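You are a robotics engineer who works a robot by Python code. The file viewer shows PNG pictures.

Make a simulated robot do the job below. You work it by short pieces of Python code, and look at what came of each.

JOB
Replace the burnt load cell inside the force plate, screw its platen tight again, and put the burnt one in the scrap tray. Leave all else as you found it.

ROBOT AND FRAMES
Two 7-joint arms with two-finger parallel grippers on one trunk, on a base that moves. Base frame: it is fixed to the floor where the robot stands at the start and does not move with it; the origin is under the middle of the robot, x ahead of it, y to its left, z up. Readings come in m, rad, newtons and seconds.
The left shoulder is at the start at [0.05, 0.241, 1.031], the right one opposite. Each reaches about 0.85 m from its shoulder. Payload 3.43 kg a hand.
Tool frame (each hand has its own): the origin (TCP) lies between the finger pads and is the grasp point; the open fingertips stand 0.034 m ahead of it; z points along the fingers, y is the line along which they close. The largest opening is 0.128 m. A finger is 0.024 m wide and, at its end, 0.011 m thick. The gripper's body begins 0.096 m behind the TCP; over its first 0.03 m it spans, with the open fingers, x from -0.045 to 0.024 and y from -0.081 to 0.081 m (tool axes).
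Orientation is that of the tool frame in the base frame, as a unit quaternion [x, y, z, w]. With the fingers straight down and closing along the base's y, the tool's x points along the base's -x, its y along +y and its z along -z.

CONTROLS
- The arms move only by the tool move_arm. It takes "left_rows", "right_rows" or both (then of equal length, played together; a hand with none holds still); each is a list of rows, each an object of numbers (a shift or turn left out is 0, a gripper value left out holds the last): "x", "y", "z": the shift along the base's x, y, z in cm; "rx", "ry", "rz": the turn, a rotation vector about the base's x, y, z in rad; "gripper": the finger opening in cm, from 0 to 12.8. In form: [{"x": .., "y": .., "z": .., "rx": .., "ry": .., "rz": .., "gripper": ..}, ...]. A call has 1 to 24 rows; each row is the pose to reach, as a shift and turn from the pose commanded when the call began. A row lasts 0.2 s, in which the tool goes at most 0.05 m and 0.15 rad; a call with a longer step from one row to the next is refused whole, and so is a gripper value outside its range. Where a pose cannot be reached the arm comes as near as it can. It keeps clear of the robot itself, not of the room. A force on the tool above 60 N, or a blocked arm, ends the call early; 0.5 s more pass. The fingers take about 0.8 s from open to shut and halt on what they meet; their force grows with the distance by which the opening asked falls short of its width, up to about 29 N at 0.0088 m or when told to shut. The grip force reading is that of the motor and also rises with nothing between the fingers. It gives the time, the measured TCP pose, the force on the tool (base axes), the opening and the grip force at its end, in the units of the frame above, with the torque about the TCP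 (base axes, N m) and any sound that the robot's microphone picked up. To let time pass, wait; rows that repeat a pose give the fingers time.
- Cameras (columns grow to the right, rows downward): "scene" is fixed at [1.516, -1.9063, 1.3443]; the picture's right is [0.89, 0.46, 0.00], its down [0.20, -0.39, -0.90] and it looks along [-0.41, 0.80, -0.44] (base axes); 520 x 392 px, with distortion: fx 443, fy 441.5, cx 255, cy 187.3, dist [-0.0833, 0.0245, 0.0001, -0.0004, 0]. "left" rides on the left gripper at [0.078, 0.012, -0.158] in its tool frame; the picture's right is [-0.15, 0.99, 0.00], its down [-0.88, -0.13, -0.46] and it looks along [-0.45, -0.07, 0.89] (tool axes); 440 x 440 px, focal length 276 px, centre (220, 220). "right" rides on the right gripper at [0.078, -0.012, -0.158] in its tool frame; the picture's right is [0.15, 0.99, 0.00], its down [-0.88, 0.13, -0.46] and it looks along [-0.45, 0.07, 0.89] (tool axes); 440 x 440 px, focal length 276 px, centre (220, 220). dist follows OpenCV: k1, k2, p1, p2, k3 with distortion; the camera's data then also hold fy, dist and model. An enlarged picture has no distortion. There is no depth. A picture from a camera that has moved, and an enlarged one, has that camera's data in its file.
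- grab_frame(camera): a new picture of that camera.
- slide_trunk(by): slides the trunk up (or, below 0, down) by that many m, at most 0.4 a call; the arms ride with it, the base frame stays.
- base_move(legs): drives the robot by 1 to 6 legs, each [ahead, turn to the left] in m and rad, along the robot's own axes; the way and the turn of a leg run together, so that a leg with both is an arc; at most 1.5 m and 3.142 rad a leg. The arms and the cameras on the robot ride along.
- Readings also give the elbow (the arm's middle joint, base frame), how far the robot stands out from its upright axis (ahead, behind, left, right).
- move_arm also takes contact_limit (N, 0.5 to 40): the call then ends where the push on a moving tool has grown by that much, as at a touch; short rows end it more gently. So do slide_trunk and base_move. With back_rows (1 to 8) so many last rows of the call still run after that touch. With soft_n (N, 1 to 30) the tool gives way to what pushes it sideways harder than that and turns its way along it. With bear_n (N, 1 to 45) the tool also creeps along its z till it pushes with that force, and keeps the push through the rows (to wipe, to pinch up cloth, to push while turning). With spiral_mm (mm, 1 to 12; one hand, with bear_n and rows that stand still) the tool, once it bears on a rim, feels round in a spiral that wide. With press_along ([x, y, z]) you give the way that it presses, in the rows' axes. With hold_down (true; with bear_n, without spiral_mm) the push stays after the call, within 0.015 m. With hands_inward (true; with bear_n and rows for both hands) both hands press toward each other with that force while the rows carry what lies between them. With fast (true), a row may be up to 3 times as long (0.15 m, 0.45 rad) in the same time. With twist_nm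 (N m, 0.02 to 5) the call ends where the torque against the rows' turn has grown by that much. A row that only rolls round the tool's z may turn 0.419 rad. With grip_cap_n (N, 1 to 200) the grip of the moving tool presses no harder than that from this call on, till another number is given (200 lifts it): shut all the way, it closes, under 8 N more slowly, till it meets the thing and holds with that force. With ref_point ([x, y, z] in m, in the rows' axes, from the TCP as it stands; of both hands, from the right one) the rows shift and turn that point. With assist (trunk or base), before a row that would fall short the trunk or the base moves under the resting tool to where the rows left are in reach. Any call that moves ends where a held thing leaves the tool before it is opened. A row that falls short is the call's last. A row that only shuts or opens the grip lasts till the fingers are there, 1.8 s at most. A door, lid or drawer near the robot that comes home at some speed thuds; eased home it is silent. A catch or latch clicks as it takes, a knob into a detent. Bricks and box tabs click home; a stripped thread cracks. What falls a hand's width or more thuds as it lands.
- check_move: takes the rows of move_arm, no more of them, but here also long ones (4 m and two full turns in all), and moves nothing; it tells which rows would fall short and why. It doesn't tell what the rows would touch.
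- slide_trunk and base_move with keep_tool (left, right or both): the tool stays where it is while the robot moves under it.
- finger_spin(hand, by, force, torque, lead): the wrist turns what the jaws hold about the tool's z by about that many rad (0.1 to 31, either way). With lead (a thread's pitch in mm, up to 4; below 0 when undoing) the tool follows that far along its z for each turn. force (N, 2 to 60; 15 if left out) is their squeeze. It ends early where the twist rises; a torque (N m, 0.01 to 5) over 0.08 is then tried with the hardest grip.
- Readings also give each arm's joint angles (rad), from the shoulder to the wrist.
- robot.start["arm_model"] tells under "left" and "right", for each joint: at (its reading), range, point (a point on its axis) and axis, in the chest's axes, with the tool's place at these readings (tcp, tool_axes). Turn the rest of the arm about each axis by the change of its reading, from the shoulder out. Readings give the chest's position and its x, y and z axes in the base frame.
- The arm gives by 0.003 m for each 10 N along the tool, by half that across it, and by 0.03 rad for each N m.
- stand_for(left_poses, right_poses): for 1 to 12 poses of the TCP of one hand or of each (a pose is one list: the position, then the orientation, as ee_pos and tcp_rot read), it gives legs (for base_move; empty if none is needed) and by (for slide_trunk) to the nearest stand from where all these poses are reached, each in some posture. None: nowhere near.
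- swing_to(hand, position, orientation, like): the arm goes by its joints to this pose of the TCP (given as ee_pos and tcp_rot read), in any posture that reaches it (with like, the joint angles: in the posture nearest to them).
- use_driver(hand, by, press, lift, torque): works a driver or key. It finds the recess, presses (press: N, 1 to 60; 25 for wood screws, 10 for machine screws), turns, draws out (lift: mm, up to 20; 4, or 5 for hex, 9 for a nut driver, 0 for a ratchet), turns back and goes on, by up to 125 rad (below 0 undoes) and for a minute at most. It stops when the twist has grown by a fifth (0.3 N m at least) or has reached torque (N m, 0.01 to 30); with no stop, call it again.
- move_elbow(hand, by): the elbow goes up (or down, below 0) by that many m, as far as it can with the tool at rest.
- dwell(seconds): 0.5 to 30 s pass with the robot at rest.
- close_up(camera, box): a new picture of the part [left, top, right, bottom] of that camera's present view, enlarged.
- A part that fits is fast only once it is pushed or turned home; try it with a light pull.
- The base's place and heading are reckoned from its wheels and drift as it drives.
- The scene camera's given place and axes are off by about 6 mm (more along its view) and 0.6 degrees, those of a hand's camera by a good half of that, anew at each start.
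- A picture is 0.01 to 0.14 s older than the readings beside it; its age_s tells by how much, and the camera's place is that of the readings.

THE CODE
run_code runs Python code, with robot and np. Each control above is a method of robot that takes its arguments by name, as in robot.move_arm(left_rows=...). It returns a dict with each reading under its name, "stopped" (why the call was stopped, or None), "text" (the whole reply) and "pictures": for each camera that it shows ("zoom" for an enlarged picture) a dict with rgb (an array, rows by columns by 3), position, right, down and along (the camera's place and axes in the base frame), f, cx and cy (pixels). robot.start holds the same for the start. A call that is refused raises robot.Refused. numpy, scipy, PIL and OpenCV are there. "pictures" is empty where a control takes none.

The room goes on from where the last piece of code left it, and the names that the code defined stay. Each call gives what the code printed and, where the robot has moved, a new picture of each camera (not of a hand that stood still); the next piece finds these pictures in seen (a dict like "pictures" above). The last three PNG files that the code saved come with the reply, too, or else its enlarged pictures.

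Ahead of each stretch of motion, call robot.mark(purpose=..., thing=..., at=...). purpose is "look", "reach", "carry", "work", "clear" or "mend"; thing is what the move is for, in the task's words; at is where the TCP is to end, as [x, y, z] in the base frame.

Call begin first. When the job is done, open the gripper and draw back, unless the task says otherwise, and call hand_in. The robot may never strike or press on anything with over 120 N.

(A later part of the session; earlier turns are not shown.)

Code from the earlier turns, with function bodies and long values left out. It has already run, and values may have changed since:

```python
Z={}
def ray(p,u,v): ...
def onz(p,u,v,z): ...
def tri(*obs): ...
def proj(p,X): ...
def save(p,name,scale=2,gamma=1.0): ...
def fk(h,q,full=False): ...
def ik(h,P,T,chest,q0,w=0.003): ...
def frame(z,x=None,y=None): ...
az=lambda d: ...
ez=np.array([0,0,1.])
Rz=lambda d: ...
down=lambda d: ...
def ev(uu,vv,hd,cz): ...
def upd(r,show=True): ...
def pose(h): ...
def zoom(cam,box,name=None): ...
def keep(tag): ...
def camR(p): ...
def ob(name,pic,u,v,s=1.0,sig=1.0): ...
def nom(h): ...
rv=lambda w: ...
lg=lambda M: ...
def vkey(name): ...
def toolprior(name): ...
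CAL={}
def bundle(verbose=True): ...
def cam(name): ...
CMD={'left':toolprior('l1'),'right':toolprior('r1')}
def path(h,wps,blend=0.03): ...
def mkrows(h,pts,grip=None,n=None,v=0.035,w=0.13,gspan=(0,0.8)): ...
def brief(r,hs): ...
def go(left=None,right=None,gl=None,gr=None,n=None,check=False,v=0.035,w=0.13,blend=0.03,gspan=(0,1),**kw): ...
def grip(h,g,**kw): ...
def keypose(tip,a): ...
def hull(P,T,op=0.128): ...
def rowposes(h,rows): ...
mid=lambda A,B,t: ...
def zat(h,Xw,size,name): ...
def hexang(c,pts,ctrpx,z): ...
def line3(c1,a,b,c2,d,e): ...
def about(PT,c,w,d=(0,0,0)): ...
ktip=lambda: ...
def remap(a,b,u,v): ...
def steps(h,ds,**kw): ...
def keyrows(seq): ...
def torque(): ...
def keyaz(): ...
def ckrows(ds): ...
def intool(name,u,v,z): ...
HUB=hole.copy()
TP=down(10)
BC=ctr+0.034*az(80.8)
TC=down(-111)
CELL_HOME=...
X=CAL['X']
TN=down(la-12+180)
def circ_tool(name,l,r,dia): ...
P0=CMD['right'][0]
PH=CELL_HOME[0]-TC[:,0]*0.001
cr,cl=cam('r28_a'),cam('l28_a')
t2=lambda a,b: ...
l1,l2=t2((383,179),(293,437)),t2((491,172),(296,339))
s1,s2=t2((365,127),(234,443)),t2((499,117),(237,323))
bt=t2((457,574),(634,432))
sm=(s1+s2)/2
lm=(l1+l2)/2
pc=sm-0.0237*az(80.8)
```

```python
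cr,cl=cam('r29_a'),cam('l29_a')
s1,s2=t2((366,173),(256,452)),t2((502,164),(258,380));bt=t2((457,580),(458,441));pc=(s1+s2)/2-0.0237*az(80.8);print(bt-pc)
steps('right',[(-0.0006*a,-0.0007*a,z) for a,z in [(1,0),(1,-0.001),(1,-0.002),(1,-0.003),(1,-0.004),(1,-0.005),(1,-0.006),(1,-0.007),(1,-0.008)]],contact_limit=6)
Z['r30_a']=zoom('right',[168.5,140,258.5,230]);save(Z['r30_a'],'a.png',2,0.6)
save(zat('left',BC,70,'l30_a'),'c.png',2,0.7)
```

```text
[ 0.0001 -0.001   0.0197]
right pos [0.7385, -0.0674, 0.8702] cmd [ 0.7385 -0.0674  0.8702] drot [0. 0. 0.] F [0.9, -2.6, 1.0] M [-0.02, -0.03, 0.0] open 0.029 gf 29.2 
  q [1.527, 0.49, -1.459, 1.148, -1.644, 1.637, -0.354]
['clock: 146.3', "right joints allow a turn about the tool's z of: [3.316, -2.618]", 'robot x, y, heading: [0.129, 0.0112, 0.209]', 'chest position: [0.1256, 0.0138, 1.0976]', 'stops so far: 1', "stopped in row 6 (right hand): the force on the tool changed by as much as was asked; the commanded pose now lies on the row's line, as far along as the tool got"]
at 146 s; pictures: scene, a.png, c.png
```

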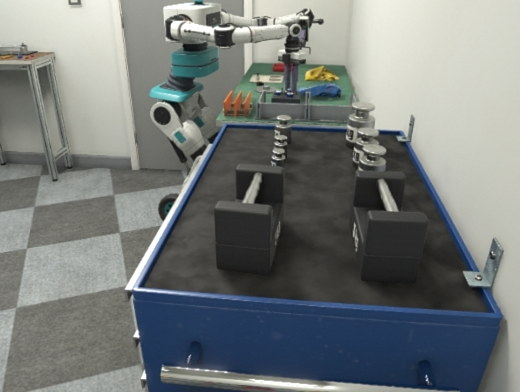

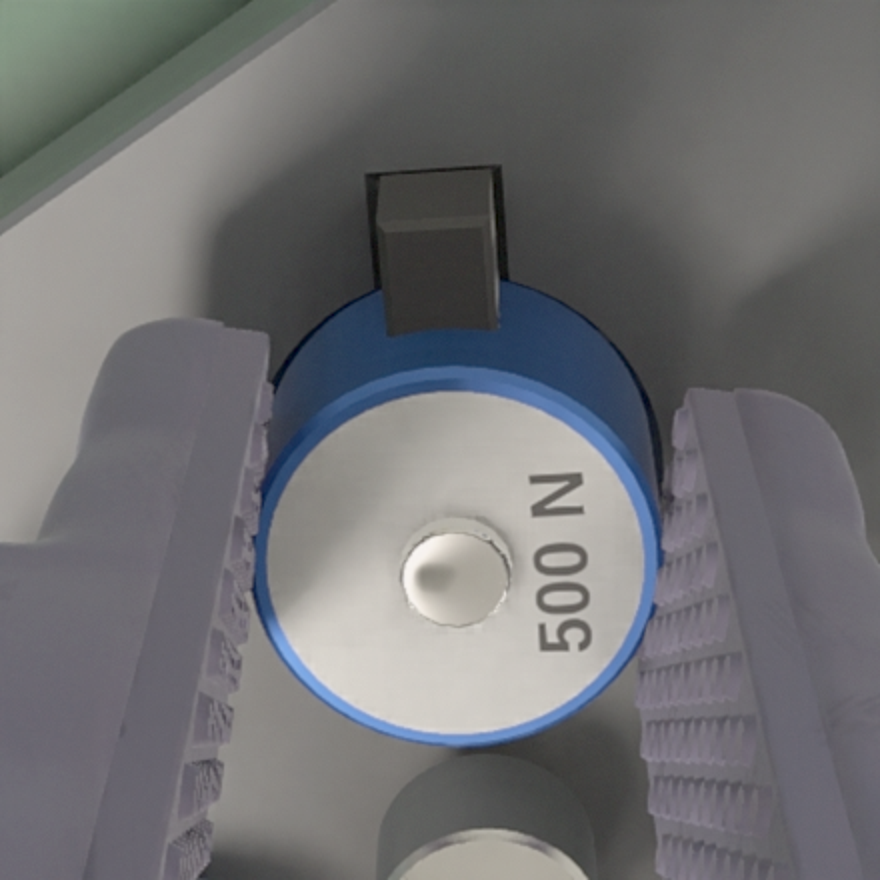

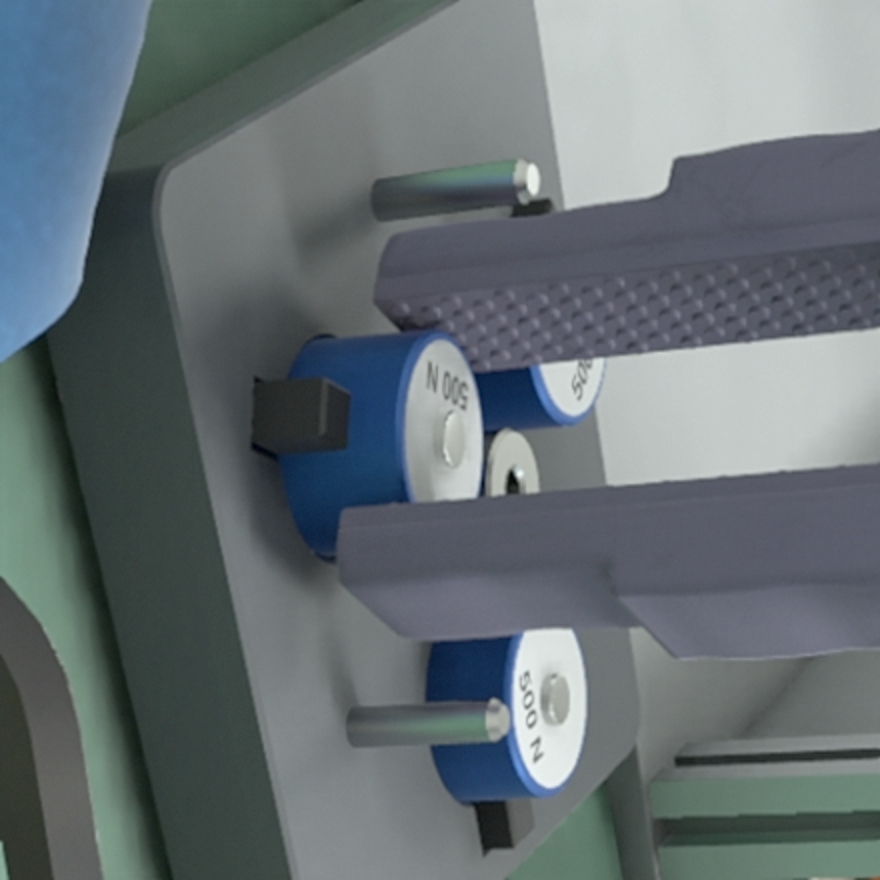

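```python
robot.mark(purpose='mend',thing='new load cell caught on the rim of its slot',at=[0.738,-0.068,0.866])
P,T=CMD['right'];w=np.cross(ez,az(69.7))*np.radians(2.4);Q,_=about((P,T),P+0.034*T[:,2],w,[0,-0.0005,0.0015]);d=np.r_[Q-P,w]
steps('right',[np.r_[0.4*d[:2],0.001,0.4*w],d])
Z['r31_a']=zoom('right',[168.5,140,258.5,230]);save(Z['r31_a'],'a.png',2,0.6)
save(zat('left',np.r_[X['bbtn'][:2],0.832],42,'l31_a'),'c.png',2,0.6)
```

```text
right pos [0.7374, -0.0667, 0.8707] cmd [ 0.739  -0.0666  0.8717] drot [ 0.0008 -0.0047  0.0012] F [-1.1, 0.1, -1.3] M [0.0, 0.0, 0.0] open 0.029 gf 28.6 
  q [1.538, 0.457, -1.475, 1.115, -1.651, 1.667, -0.354]
['clock: 147.3', "right joints allow a turn about the tool's z of: [3.316, -2.618]", 'robot x, y, heading: [0.1289, 0.0112, 0.209]', 'chest position: [0.1257, 0.0139, 1.0977]', 'stops so far: 1']
at 147 s; pictures: scene, a.png, c.png
```

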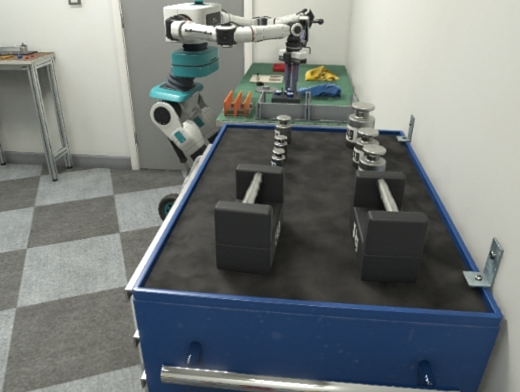

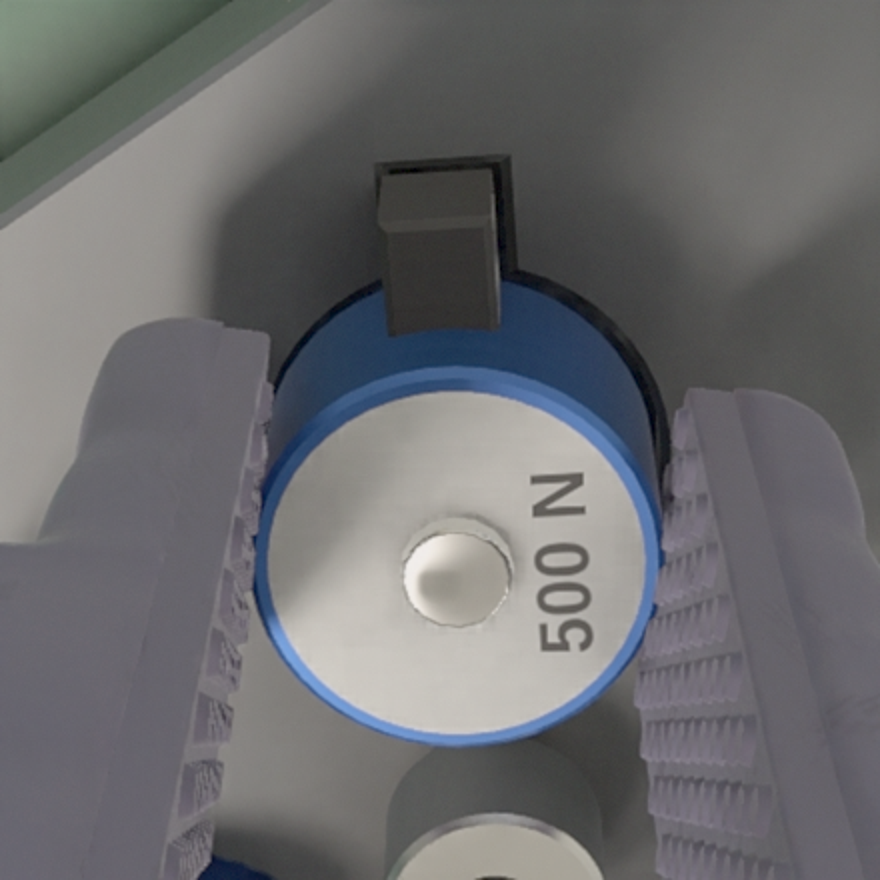

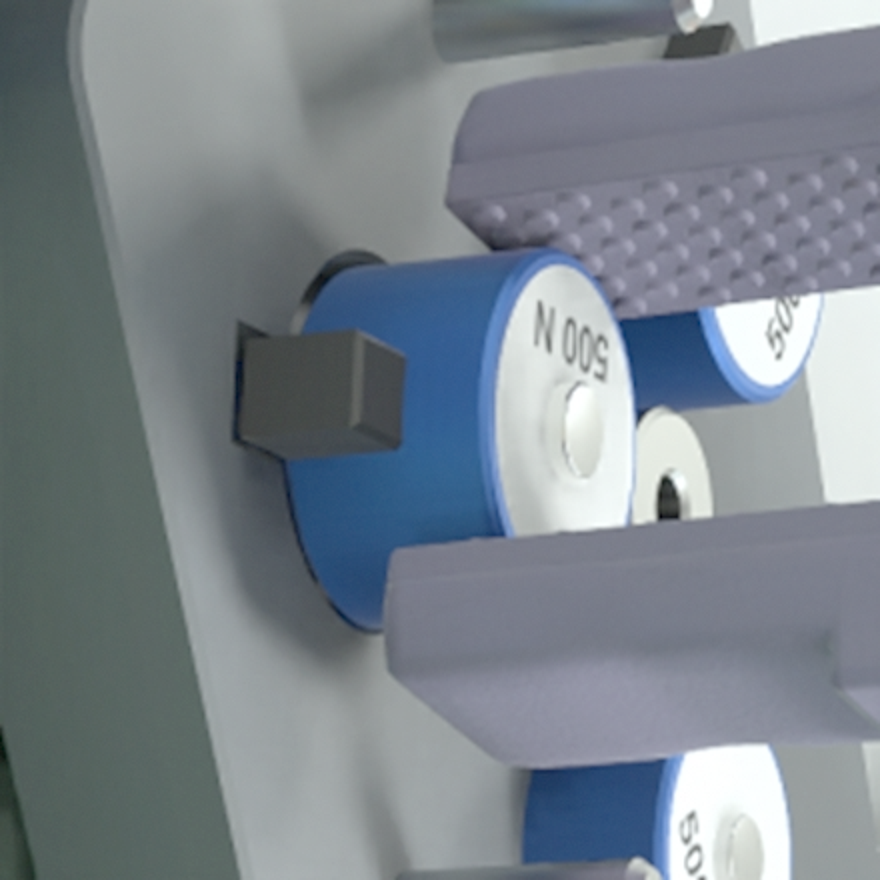

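```python
cr,cl=cam('r31_a'),cam('l31_a')
l1,l2=t2((382,175),(241,437)),t2((491,169),(244,338));s1,s2=t2((374,163),(233,440)),t2((511,155),(237,319));bt=t2((457,580),(583,430))
u1,u2=t2((381,226),(355,453)),t2((492,219),(358,331))
sm=(s1+s2)/2;lm=(l1+l2)/2;pc=sm-0.0239*az(80.8)
print('lug-slot',lm-sm,'radial',(lm-sm)@az(80.8),'tang',(lm-sm)@az(-9.2),'btn-pocket',bt-pc,'lug az',np.degrees(np.arctan2(*(lm-bt)[1::-1])),np.linalg.norm((lm-bt)[:2]),'lug up',(u1+u2)/2-lm)
```

```text
lug-slot [-0.0006 -0.0008  0.0003] radial -0.0008601244888036062 tang -0.0004964828534277706 btn-pocket [-0.0006 -0.0004  0.0212] lug az 80.6180122266581 0.023514099855709465 lug up [-0.0006 -0.0006  0.0106]
at 147 s; pictures: none, as the robot has not moved
```

```python
robot.mark(purpose='carry',thing='new load cell into its pocket',at=[0.738,-0.067,0.865])
steps('right',[(0.0005*a,-0.0002*a,z) for a,z in [(1,0),(1,-0.001),(1,-0.002),(1,-0.003),(1,-0.004),(1,-0.005),(1,-0.006),(1,-0.007),(1,-0.008),(1,-0.009),(1,-0.010)]],contact_limit=7)
Z['r32_a']=zoom('right',[168.5,140,258.5,230]);save(Z['r32_a'],'a.png',2,0.6)
save(zat('left',BC,70,'l32_a'),'c.png',2,0.7)
```

```text
right pos [0.7384, -0.0664, 0.8656] cmd [ 0.7384 -0.0664  0.8656] drot [0. 0. 0.] F [-2.5, -1.2, 1.8] M [-0.01, 0.1, 0.04] open 0.029 gf 29.1 
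  q [1.529, 0.449, -1.478, 1.094, -1.653, 1.662, -0.367]
['clock: 150.1', "right joints allow a turn about the tool's z of: [3.316, -2.618]", 'robot x, y, heading: [0.1289, 0.0112, 0.209]', 'chest position: [0.1254, 0.0138, 1.0976]', 'stops so far: 1', "stopped in row 11 (right hand): the force on the tool changed by as much as was asked; the commanded pose now lies on the row's line, as far along as the tool got"]
at 150 s; pictures: scene, right, a.png, c.png
```

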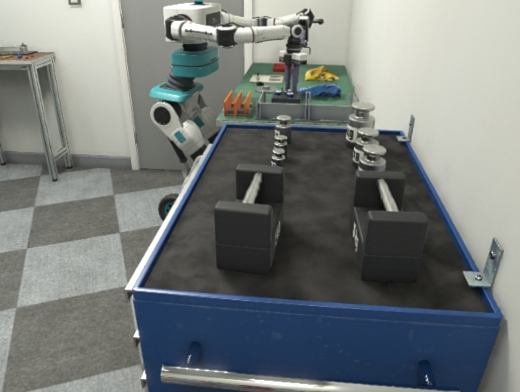

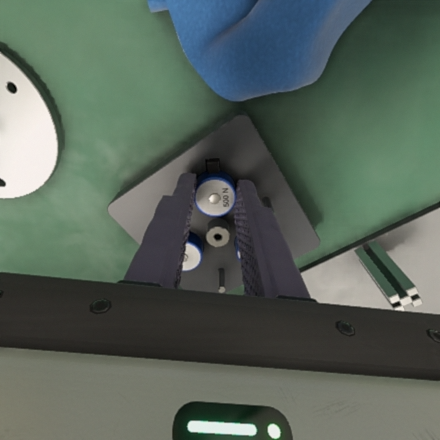

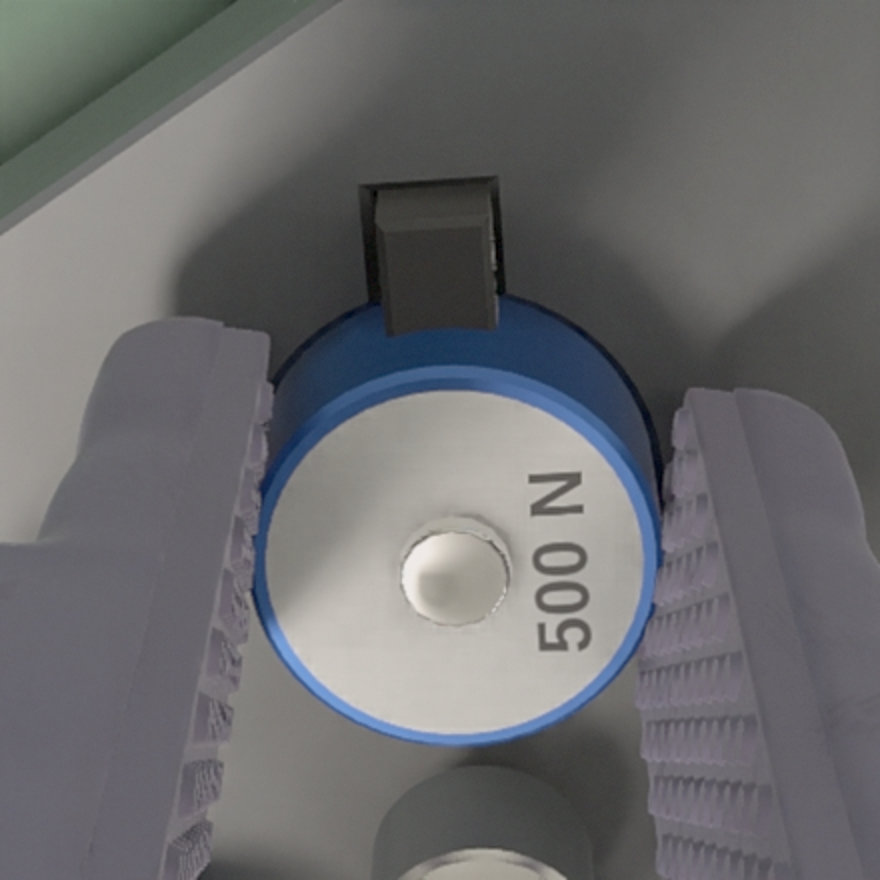

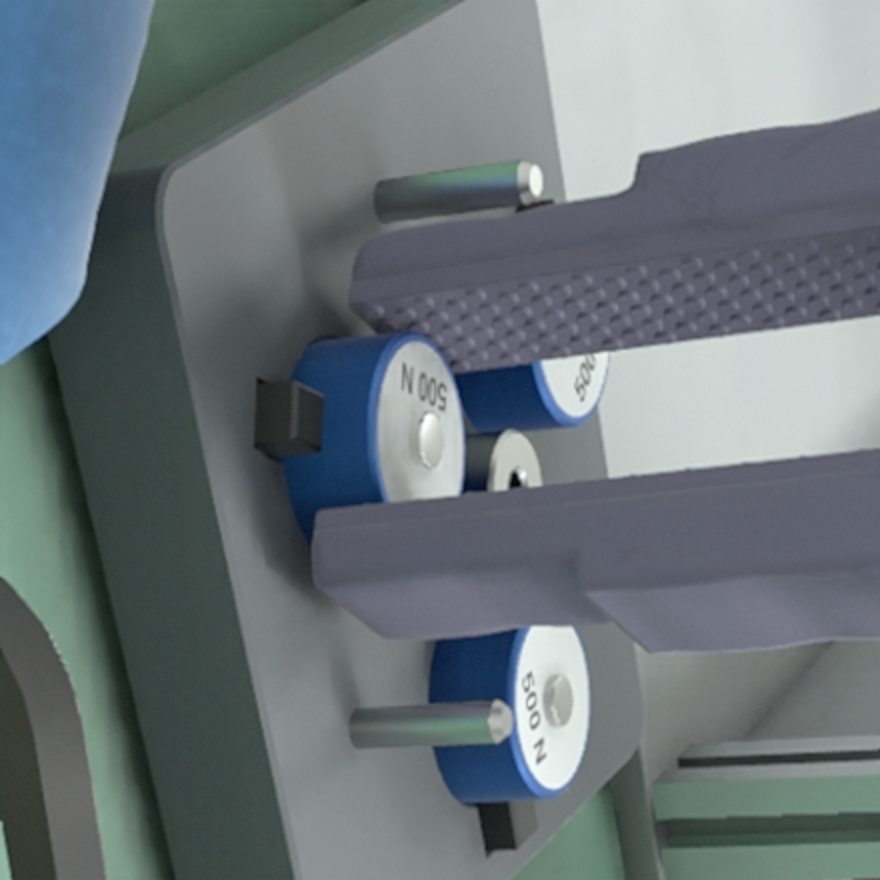

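```python
robot.mark(purpose='clear',thing='new load cell',at=[0.738,-0.066,0.91])
grip('right',3.8)
c=cam('r21_a');PT=c['tool'][0];print(PT)
robot.mark(purpose='reach',thing='platen',at=PT.tolist())
P0,T0=CMD['right']
go(right=[(P0+0.052*ez,T0),(PT+0.052*ez,TP),(PT+0.001*ez,TP)],gr=5.0,gspan=(0.3,1),blend=0.025)
save(zat('right',PT-0.036*ez,170,'r33_a'),'a.png',2,0.8)
save(zat('left',BC,70,'l33_a'),'c.png',2,0.7)
```

```text
right pos [0.7399, -0.0642, 0.8643] cmd [ 0.7384 -0.0664  0.8656] drot [0. 0. 0.] F [-0.4, -0.7, 0.5] M [0.02, -0.01, 0.01] open 0.0379 gf 0.0 
  q [1.529, 0.447, -1.478, 1.089, -1.655, 1.658, -0.368]
['clock: 151.0', "right joints allow a turn about the tool's z of: [3.316, -2.618]", 'robot x, y, heading: [0.1289, 0.0112, 0.209]', 'chest position: [0.1257, 0.0139, 1.0977]', 'stops so far: 1']
[0.5775 0.0115 0.8443]
right pos [0.58, 0.0105, 0.8457] cmd [0.5775 0.0115 0.8453] drot [-0.0018 -0.0022 -0.0003] F [-0.9, 0.1, 0.0] M [0.0, -0.01, 0.0] open 0.0498 gf 0.0 
  q [1.461, 0.503, -1.485, 1.761, -1.662, 1.621, -1.859]
['clock: 155.7', "right joints allow a turn about the tool's z of: [4.887, -1.047]", 'robot x, y, heading: [0.1289, 0.0112, 0.209]', 'chest position: [0.1257, 0.0139, 1.0977]', 'stops so far: 1']
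at 156 s; pictures: scene, right, a.png, c.png
```

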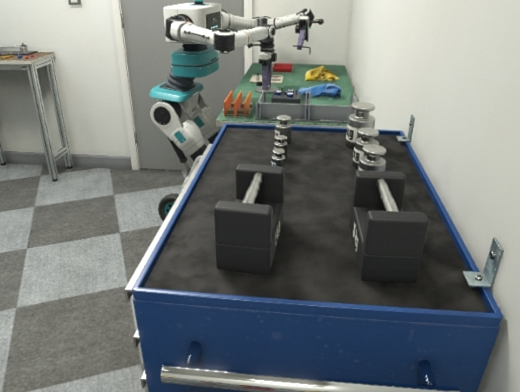

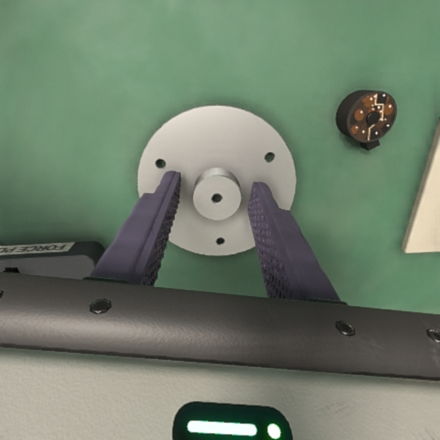

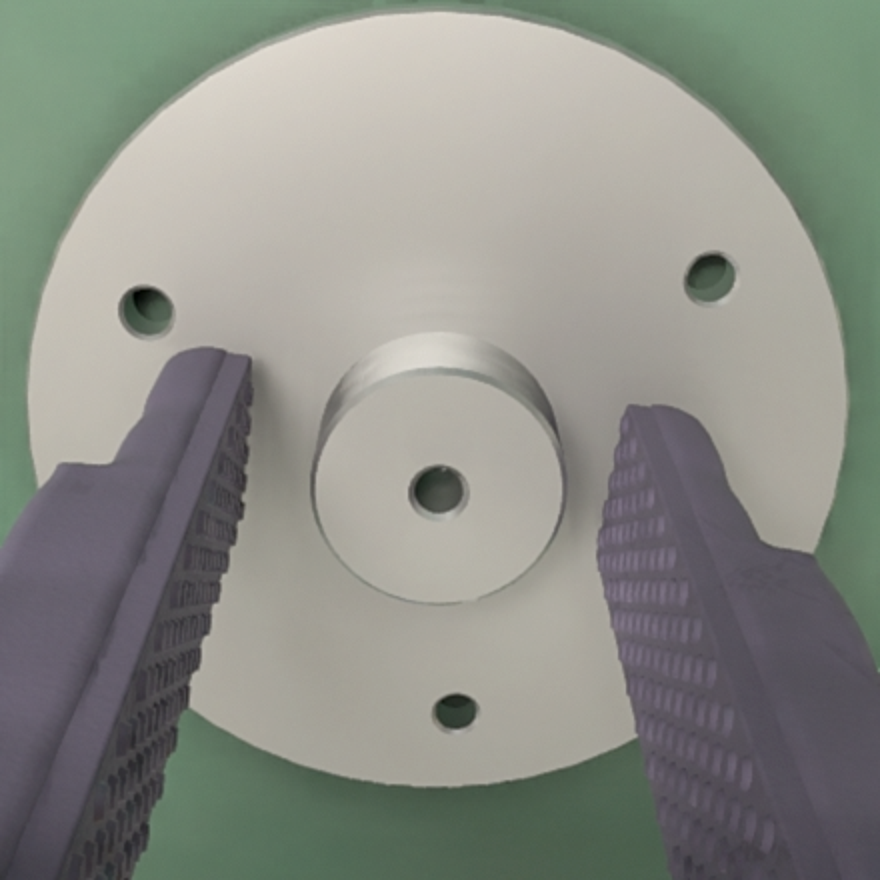

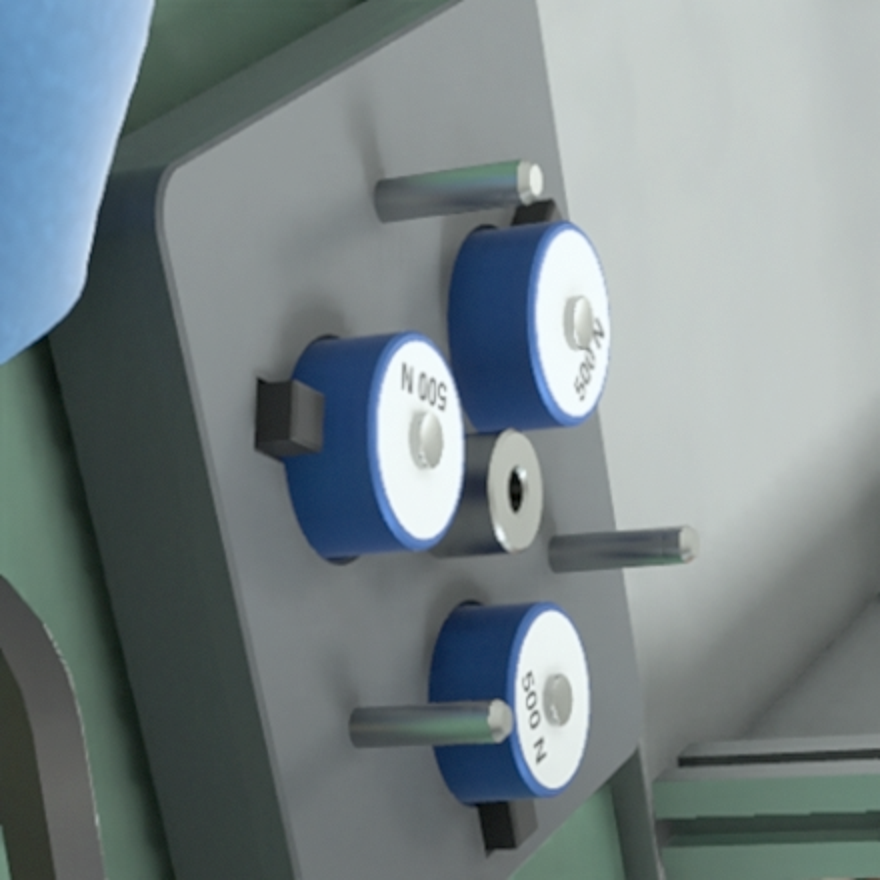

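```python
r=upd(robot.move_arm(right_rows=[dict(x=-0.08,y=0.1,z=-0.05,gripper=4.2),dict(x=-0.08,y=0.1,z=-0.05,gripper=0)]),False)
CMD['right']=(CMD['right'][0]+[-0.0008,0.001,-0.0005],TP);brief(r,['right'])
PHm=np.array([0.7312,-0.1012,0.8855])
robot.mark(purpose='carry',thing='platen back onto its pins',at=PHm.tolist())
P0=CMD['right'][0]
go(right=[(np.r_[P0[:2],0.915],TP),(PHm+0.033*ez,TP),(PHm+0.0145*ez,TP)],blend=0.035)
save(zat('right',HUB-0.001*ez,170,'r34_a'),'a.png',2,0.8)
save(zat('left',HUB-0.01*ez,70,'l34_a'),'c.png',2,0.7)
save(zoom('scene',[271,83,303,107],'s34'),'b.png',2,0.8)
```

```text
right pos [0.578, 0.013, 0.8451] cmd [0.5767 0.0125 0.8448] drot [-0.0018 -0.0022  0.0017] F [0.4, 0.4, 0.0] M [0.13, -0.05, -0.01] open 0.0334 gf 28.2 
  q [1.459, 0.499, -1.485, 1.761, -1.662, 1.621, -1.855]
['clock: 156.8', "right joints allow a turn about the tool's z of: [4.887, -1.047]", 'robot x, y, heading: [0.1289, 0.0112, 0.209]', 'chest position: [0.1257, 0.0139, 1.0977]', 'stops so far: 1']
right pos [0.733, -0.1002, 0.9008] cmd [ 0.7312 -0.1012  0.9   ] drot [-0.0018 -0.0022  0.0017] F [0.8, 0.4, -2.4] M [-0.01, 0.0, 0.0] open 0.0334 gf 29.1 
  q [1.562, 0.581, -1.424, 1.222, -1.628, 1.703, -2.477]
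['clock: 159.2', "right joints allow a turn about the tool's z of: [5.411, -0.524]", 'robot x, y, heading: [0.1289, 0.0112, 0.209]', 'chest position: [0.1258, 0.0139, 1.0977]', 'stops so far: 1']
at 159 s; pictures: scene, right, a.png, c.png, b.png
```

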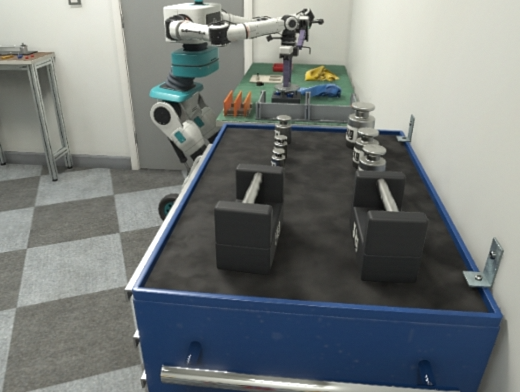

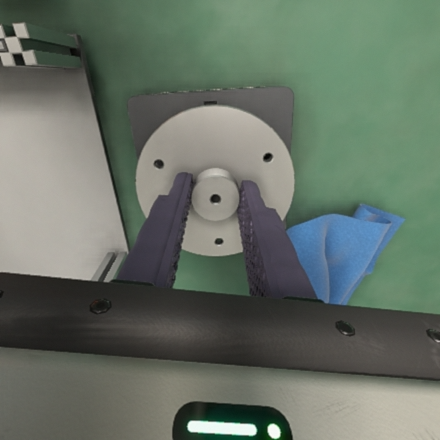

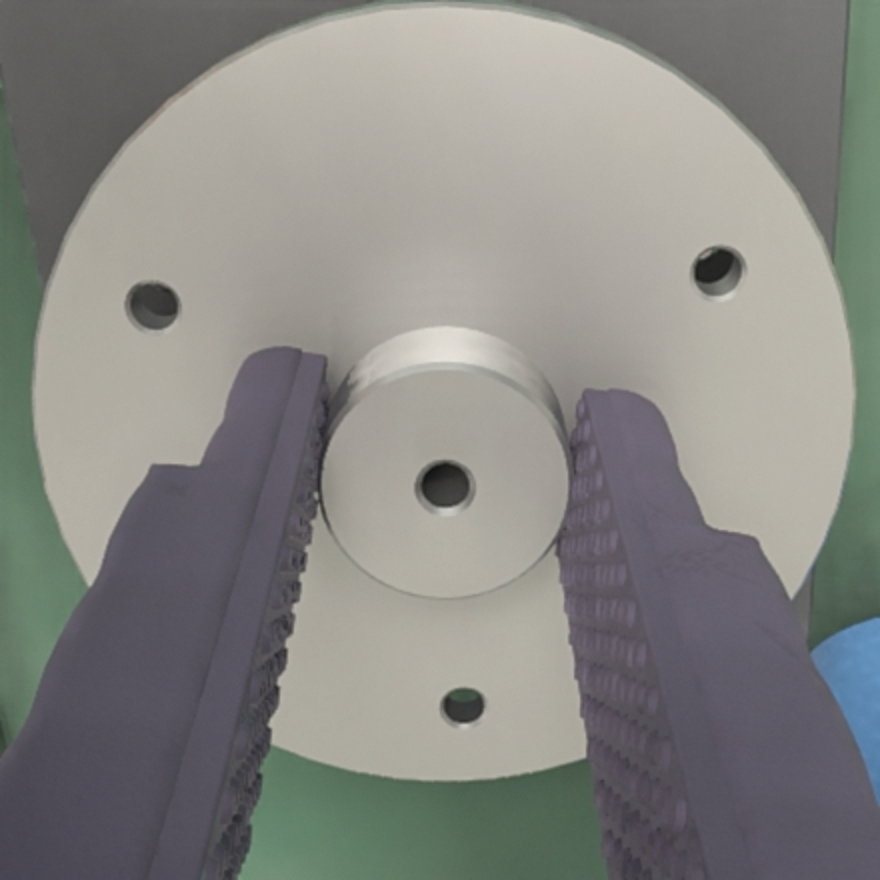

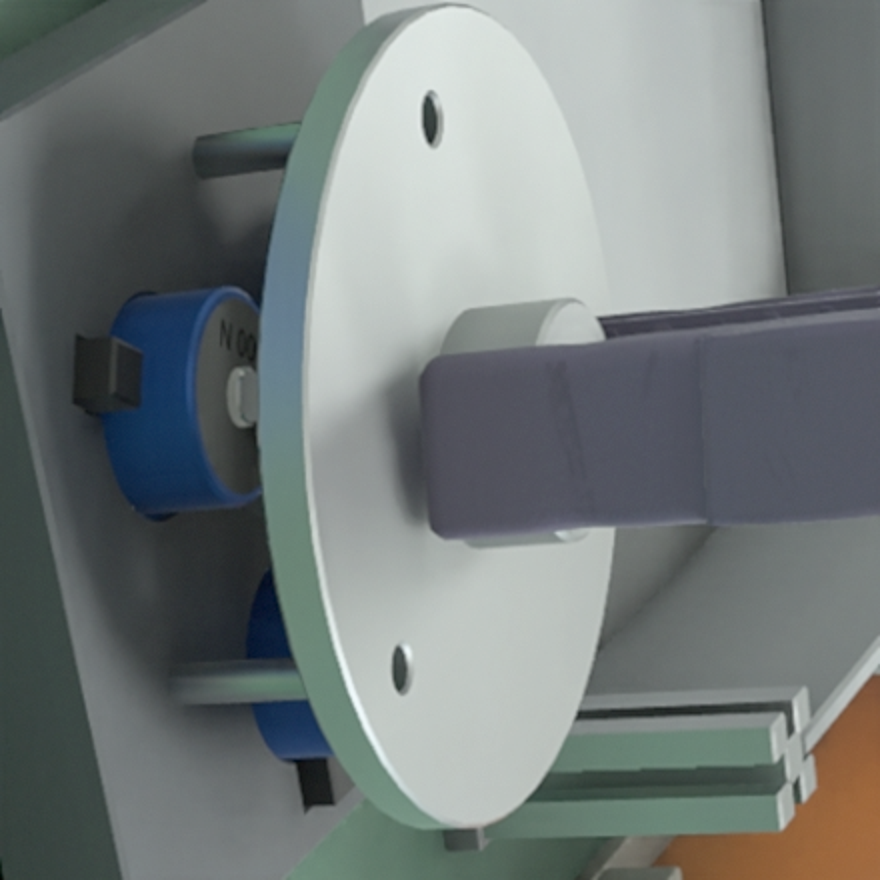

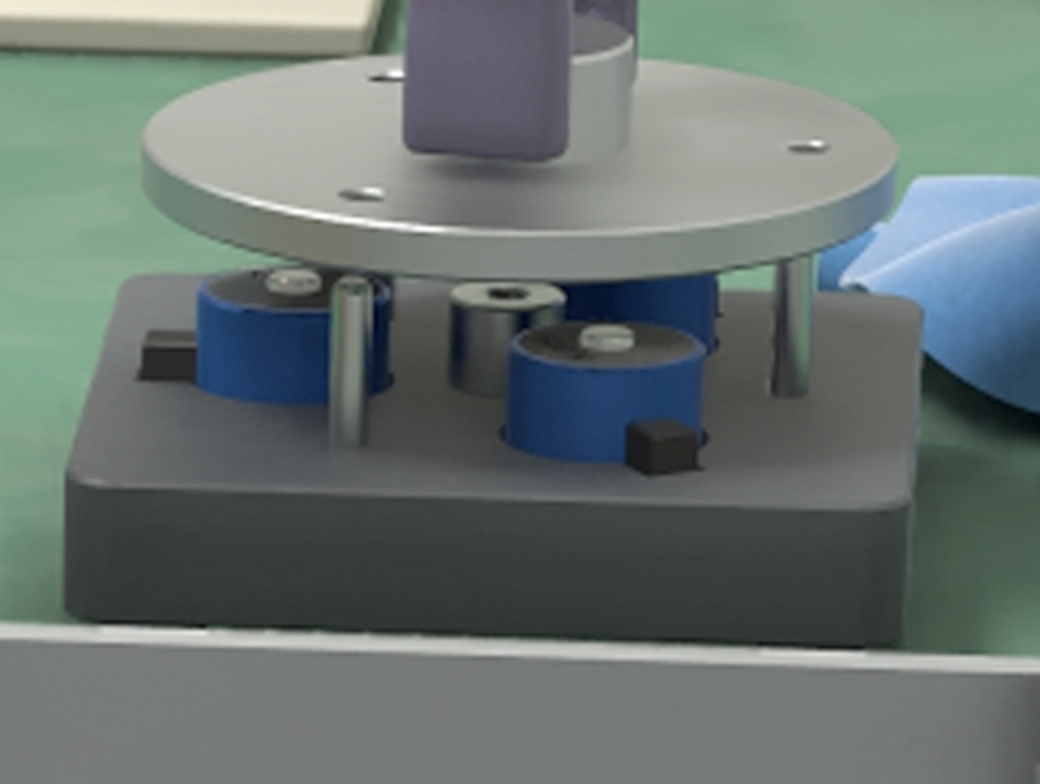

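```python
cr,cl=cam('r34_a'),cam('l34_a')
hB=t2((463,707),(432,119));hL=t2((719,271),(403,669));hR=onz(cr,153/2,306/2,(hB[2]+hL[2])/2)
print('holes-pins',hB-X['pinB'],hL-X['pinL'],hR-X['pinR'])
uP,vP=az(20.85),az(110.85)
def edge(name,y,x0,x1):
    a=Z[name]['rgb'].astype(float);g=(a[y-1:y+2,x0:x1,1]-a[y-1:y+2,x0:x1,0]).mean(0);m=(g[:3].mean()+g[-3:].mean())/2
    i=np.where((g[:-1]-m)*(g[1:]-m)<=0)[0][0];return x0+i+(m-g[i])/(g[i+1]-g[i])+0.5,y+0.5
for name,pts,z,Ls,Rs in [('r17_a',[(145,298),(711,263),(454,700)],0.8505,[(140,0,14),(150,0,15)],[(30,420,440),(80,418,436),(300,406,424)]),
                         ('r18_a',[(145,301),(713,266),(456,701)],0.8505,[(130,0,16),(140,0,17)],[(30,420,440),(80,416,434),(310,406,422)]),
                         ('r34_a',[(153,306),(719,271),(463,707)],hR[2],[(70,0,18),(100,4,22)],[(25,412,432),(80,410,428),(305,399,414)])]:
    c=cam(name);H=np.array([onz(c,a/2,b/2,z) for a,b in pts]);m=H.mean(0)
    print(name,m,'ang',np.degrees(np.arctan2(*(H[1]-H[0])[1::-1]))-90,np.degrees(np.arctan2(*(H[2]-m)[1::-1])),'edges',np.array([(onz(c,*edge(name,*e),0.824)-m)@vP for e in Ls+Rs])*1000)
print('left cam drift',remap('l22_a','l34_a',258,380),remap('l22_a','l34_a',256,452))
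```

```text
holes-pins [0.0013 0.0011 0.0128] [0.0006 0.0011 0.0129] [0.0011 0.0004 0.0129]
r17_a [ 0.732  -0.1019  0.8505] ang 21.047306528525695 20.894992031442865 edges [-64.4359 -64.4857  63.9348  64.0037  67.2317]
r18_a [ 0.7323 -0.1016  0.8505] ang 21.032220748684324 20.776043651479533 edges [-63.8155 -63.8956  63.6252  63.7377  63.867 ]
r34_a [ 0.7337 -0.1001  0.862 ] ang 21.306422298420983 21.029946080929406 edges [-64.9517 -64.899   63.3858  63.5418  63.5184]
left cam drift (74.4, 333.4000000000001) (72.4, 405.4000000000001)
at 159 s; pictures: none, as the robot has not moved
```

```python
Pb=CMD['right']
steps('right',[(-0.0012*a,-0.0011*a,z,0,0,-0.0035*a) for a,z in [(0.7,0),(1,-0.0005),(1,-0.0015),(1,-0.003),(1,-0.0045),(1,-0.006),(1,-0.008),(1,-0.010),(1,-0.012),(1,-0.0135),(1,-0.015),(1,-0.016),(1,-0.017)]],contact_limit=7)
save(zat('right',HUB-0.012*ez,170,'r35_a'),'a.png',2,0.8)
save(zat('left',HUB-0.01*ez,70,'l35_a'),'c.png',2,0.7)
print(remap('l17_a','l35_a',356,139),remap('l17_a','l35_a',328,680))
```

```text
right pos [0.7328, -0.1012, 0.892] cmd [ 0.7328 -0.1012  0.892 ] drot [0. 0. 0.] F [2.0, 1.5, -3.0] M [0.06, -0.14, -0.02] open 0.0334 gf 29.6 
  q [1.548, 0.599, -1.424, 1.246, -1.635, 1.682, -2.466]
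['clock: 161.6', "right joints allow a turn about the tool's z of: [5.411, -0.524]", 'robot x, y, heading: [0.1289, 0.0112, 0.209]', 'chest position: [0.1261, 0.0139, 1.0977]', 'stops so far: 1', "stopped in row 9 (right hand): the force on the tool changed by as much as was asked; the commanded pose now lies on the row's line, as far along as the tool got"]
(353.4, 133.8000000000004) (325.4, 674.8000000000002)
at 162 s; pictures: scene, right, a.png, c.png
```

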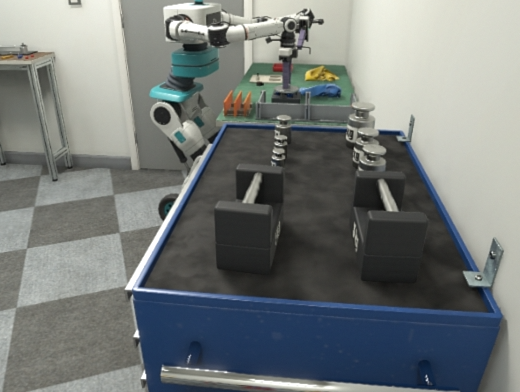

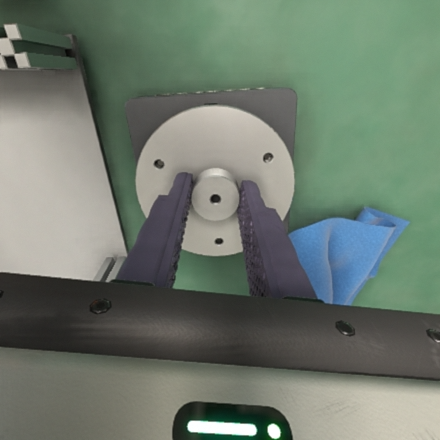

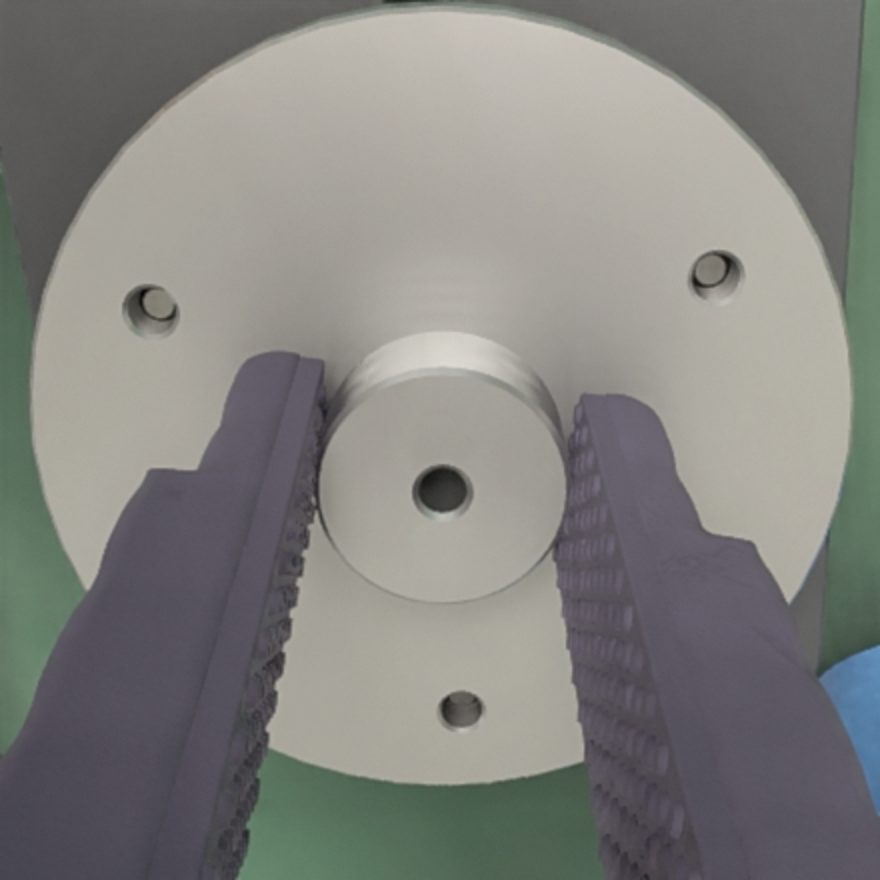

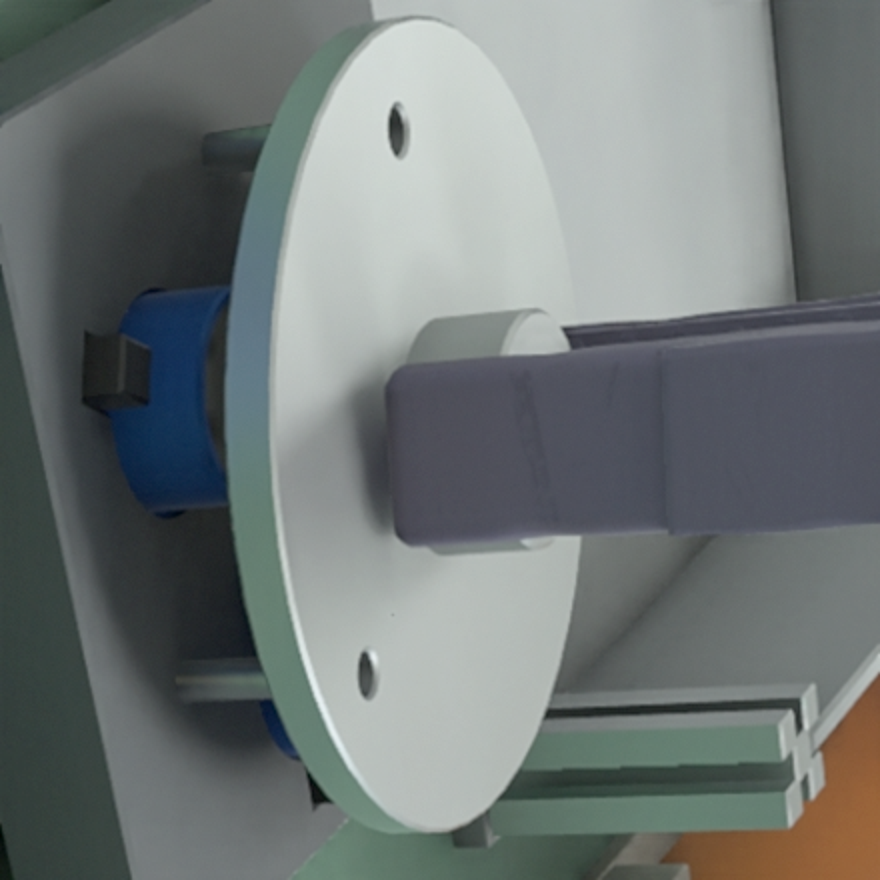

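```python
steps('right',[(0.0005*a,0.0003*a,z) for a,z in [(1,-0.0005),(1,-0.002),(1,-0.0035),(1,-0.005),(1,-0.0065),(1,-0.008),(1,-0.009),(1,-0.010)]],contact_limit=12)
save(zat('right',HUB-0.012*ez,170,'r36_a'),'a.png',2,0.8)
save(zat('left',HUB-0.01*ez,70,'l36_a'),'c.png',2,0.7)
print(remap('l17_a','l36_a',356,139),remap('l17_a','l36_a',328,680))
```

```text
right pos [0.7328, -0.1007, 0.8856] cmd [ 0.7333 -0.1009  0.882 ] drot [-0.0087  0.0073 -0.002 ] F [2.5, 0.8, 5.4] M [-0.06, -0.05, -0.04] open 0.0334 gf 28.3 
  q [1.538, 0.592, -1.429, 1.236, -1.641, 1.676, -2.468]
['clock: 163.4', "right joints allow a turn about the tool's z of: [5.411, -0.524]", 'robot x, y, heading: [0.1289, 0.0112, 0.209]', 'chest position: [0.1254, 0.014, 1.0978]', 'stops so far: 1']
(353.4, 136.40000000000032) (325.4, 677.4000000000001)
at 163 s; pictures: scene, right, a.png, c.png
```

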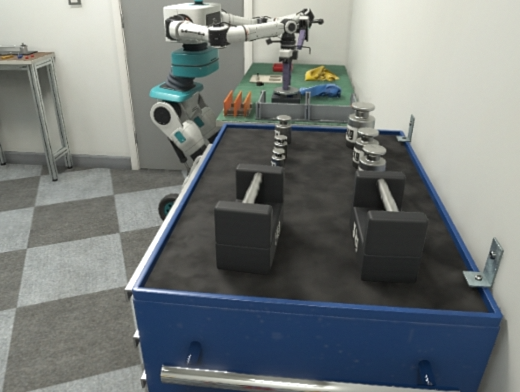

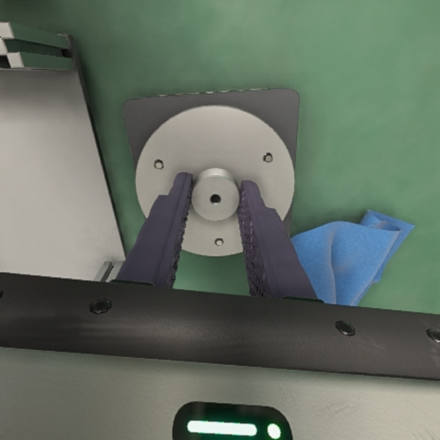

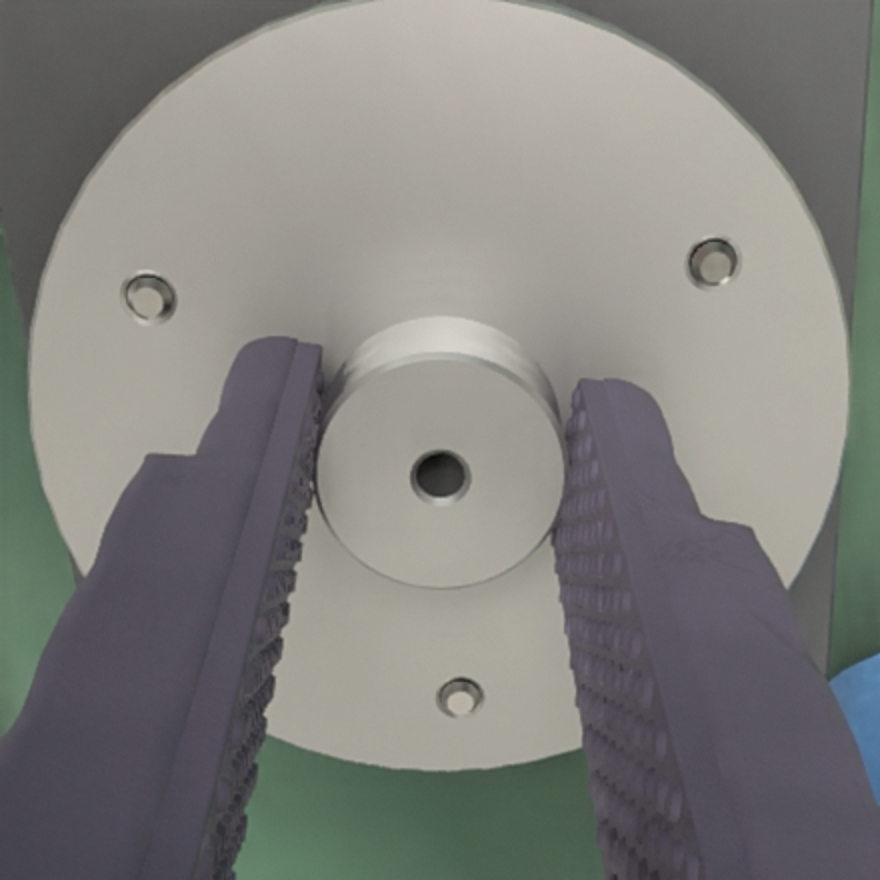

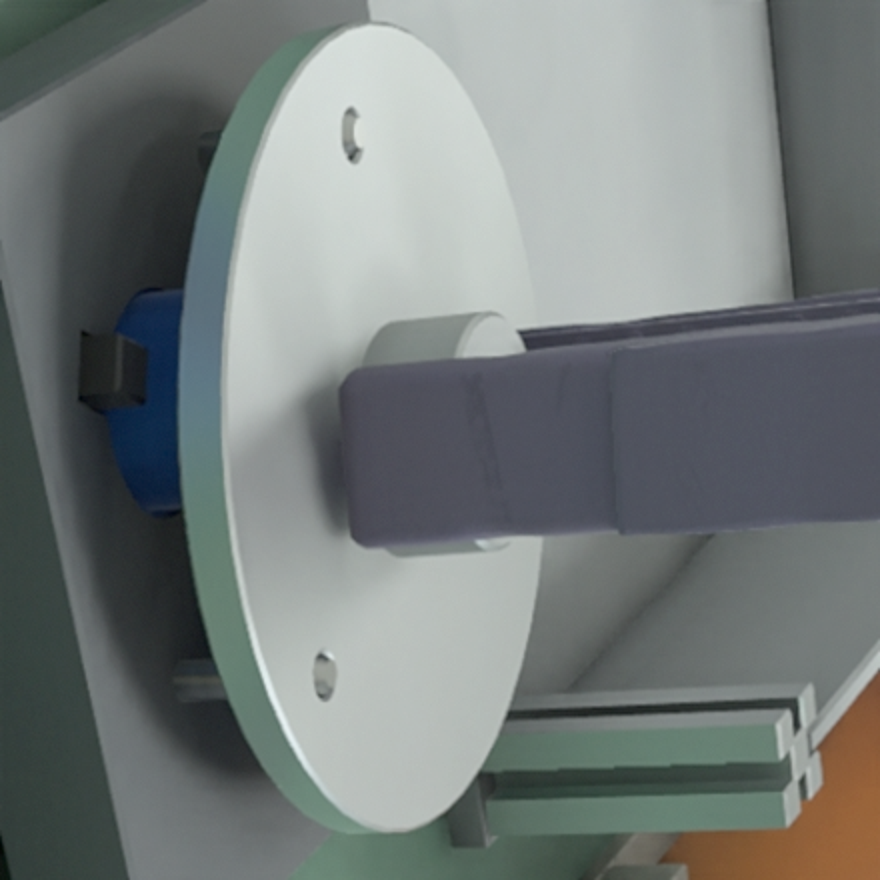

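```python
robot.mark(purpose='clear',thing='platen',at=[0.733,-0.101,0.925])
r=upd(robot.move_arm(right_rows=[dict(z=0.15),dict(z=0.15,gripper=4.6)]),False);brief(r,['right'])
zat('right',HUB-0.012*ez,170,'r37_a');CMD['right']=toolprior('r37_a');print(CMD['right'][0],lg(CMD['right'][1]@TP.T))
HD=onz(cam('r25_a'),582/2,311/2,0.8445);print(HD,HD-onz(cam('r25_a'),578/2,268/2,0.8286))
HO=CAL['X']['holder'].copy();TS=down(15)
robot.mark(purpose='reach',thing='platen screw in its stand',at=[HO[0],HO[1],0.872])
P0,T0=CMD['right']
go(right=[(P0+0.045*ez,T0),(np.r_[HO[:2]+[0.008,-0.008],0.92],TS),(np.r_[HO[:2],0.888],TS)],gr=2.2,gspan=(0.35,1),blend=0.025)
save(zat('right',HO+0.016*ez,74,'r38_a'),'a.png',2,0.6)
save(zoom('scene',[246,62,270,86],'s38'),'b.png',2,0.8)
```

```text
right pos [0.7323, -0.1004, 0.8832] cmd [ 0.7333 -0.1009  0.882 ] drot [-0.0087  0.0073 -0.002 ] F [0.0, 0.1, -0.3] M [0.04, 0.01, 0.01] open 0.0457 gf 0.1 
  q [1.534, 0.592, -1.431, 1.237, -1.641, 1.674, -2.468]
['clock: 164.5', "right joints allow a turn about the tool's z of: [5.411, -0.524]", 'robot x, y, heading: [0.1289, 0.0112, 0.209]', 'chest position: [0.1257, 0.0139, 1.0977]', 'stops so far: 1']
[ 0.7325 -0.1007  0.8835] [-0.0015 -0.0017 -0.0037]
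[0.4513 0.1655 0.8445] [-0.0003  0.0007  0.0159]
right pos [0.4502, 0.1644, 0.8868] cmd [0.4511 0.1649 0.888 ] drot [0.004  0.0005 0.0011] F [0.2, 0.1, -0.6] M [-0.02, 0.0, 0.02] open 0.0213 gf 0.0 
  q [1.543, -0.016, -1.464, 1.667, -1.59, 1.676, -1.52]
['clock: 168.1', "right joints allow a turn about the tool's z of: [4.538, -1.396]", 'robot x, y, heading: [0.1289, 0.0112, 0.209]', 'chest position: [0.1256, 0.0139, 1.0977]', 'stops so far: 1']
at 168 s; pictures: scene, right, a.png, b.png
```

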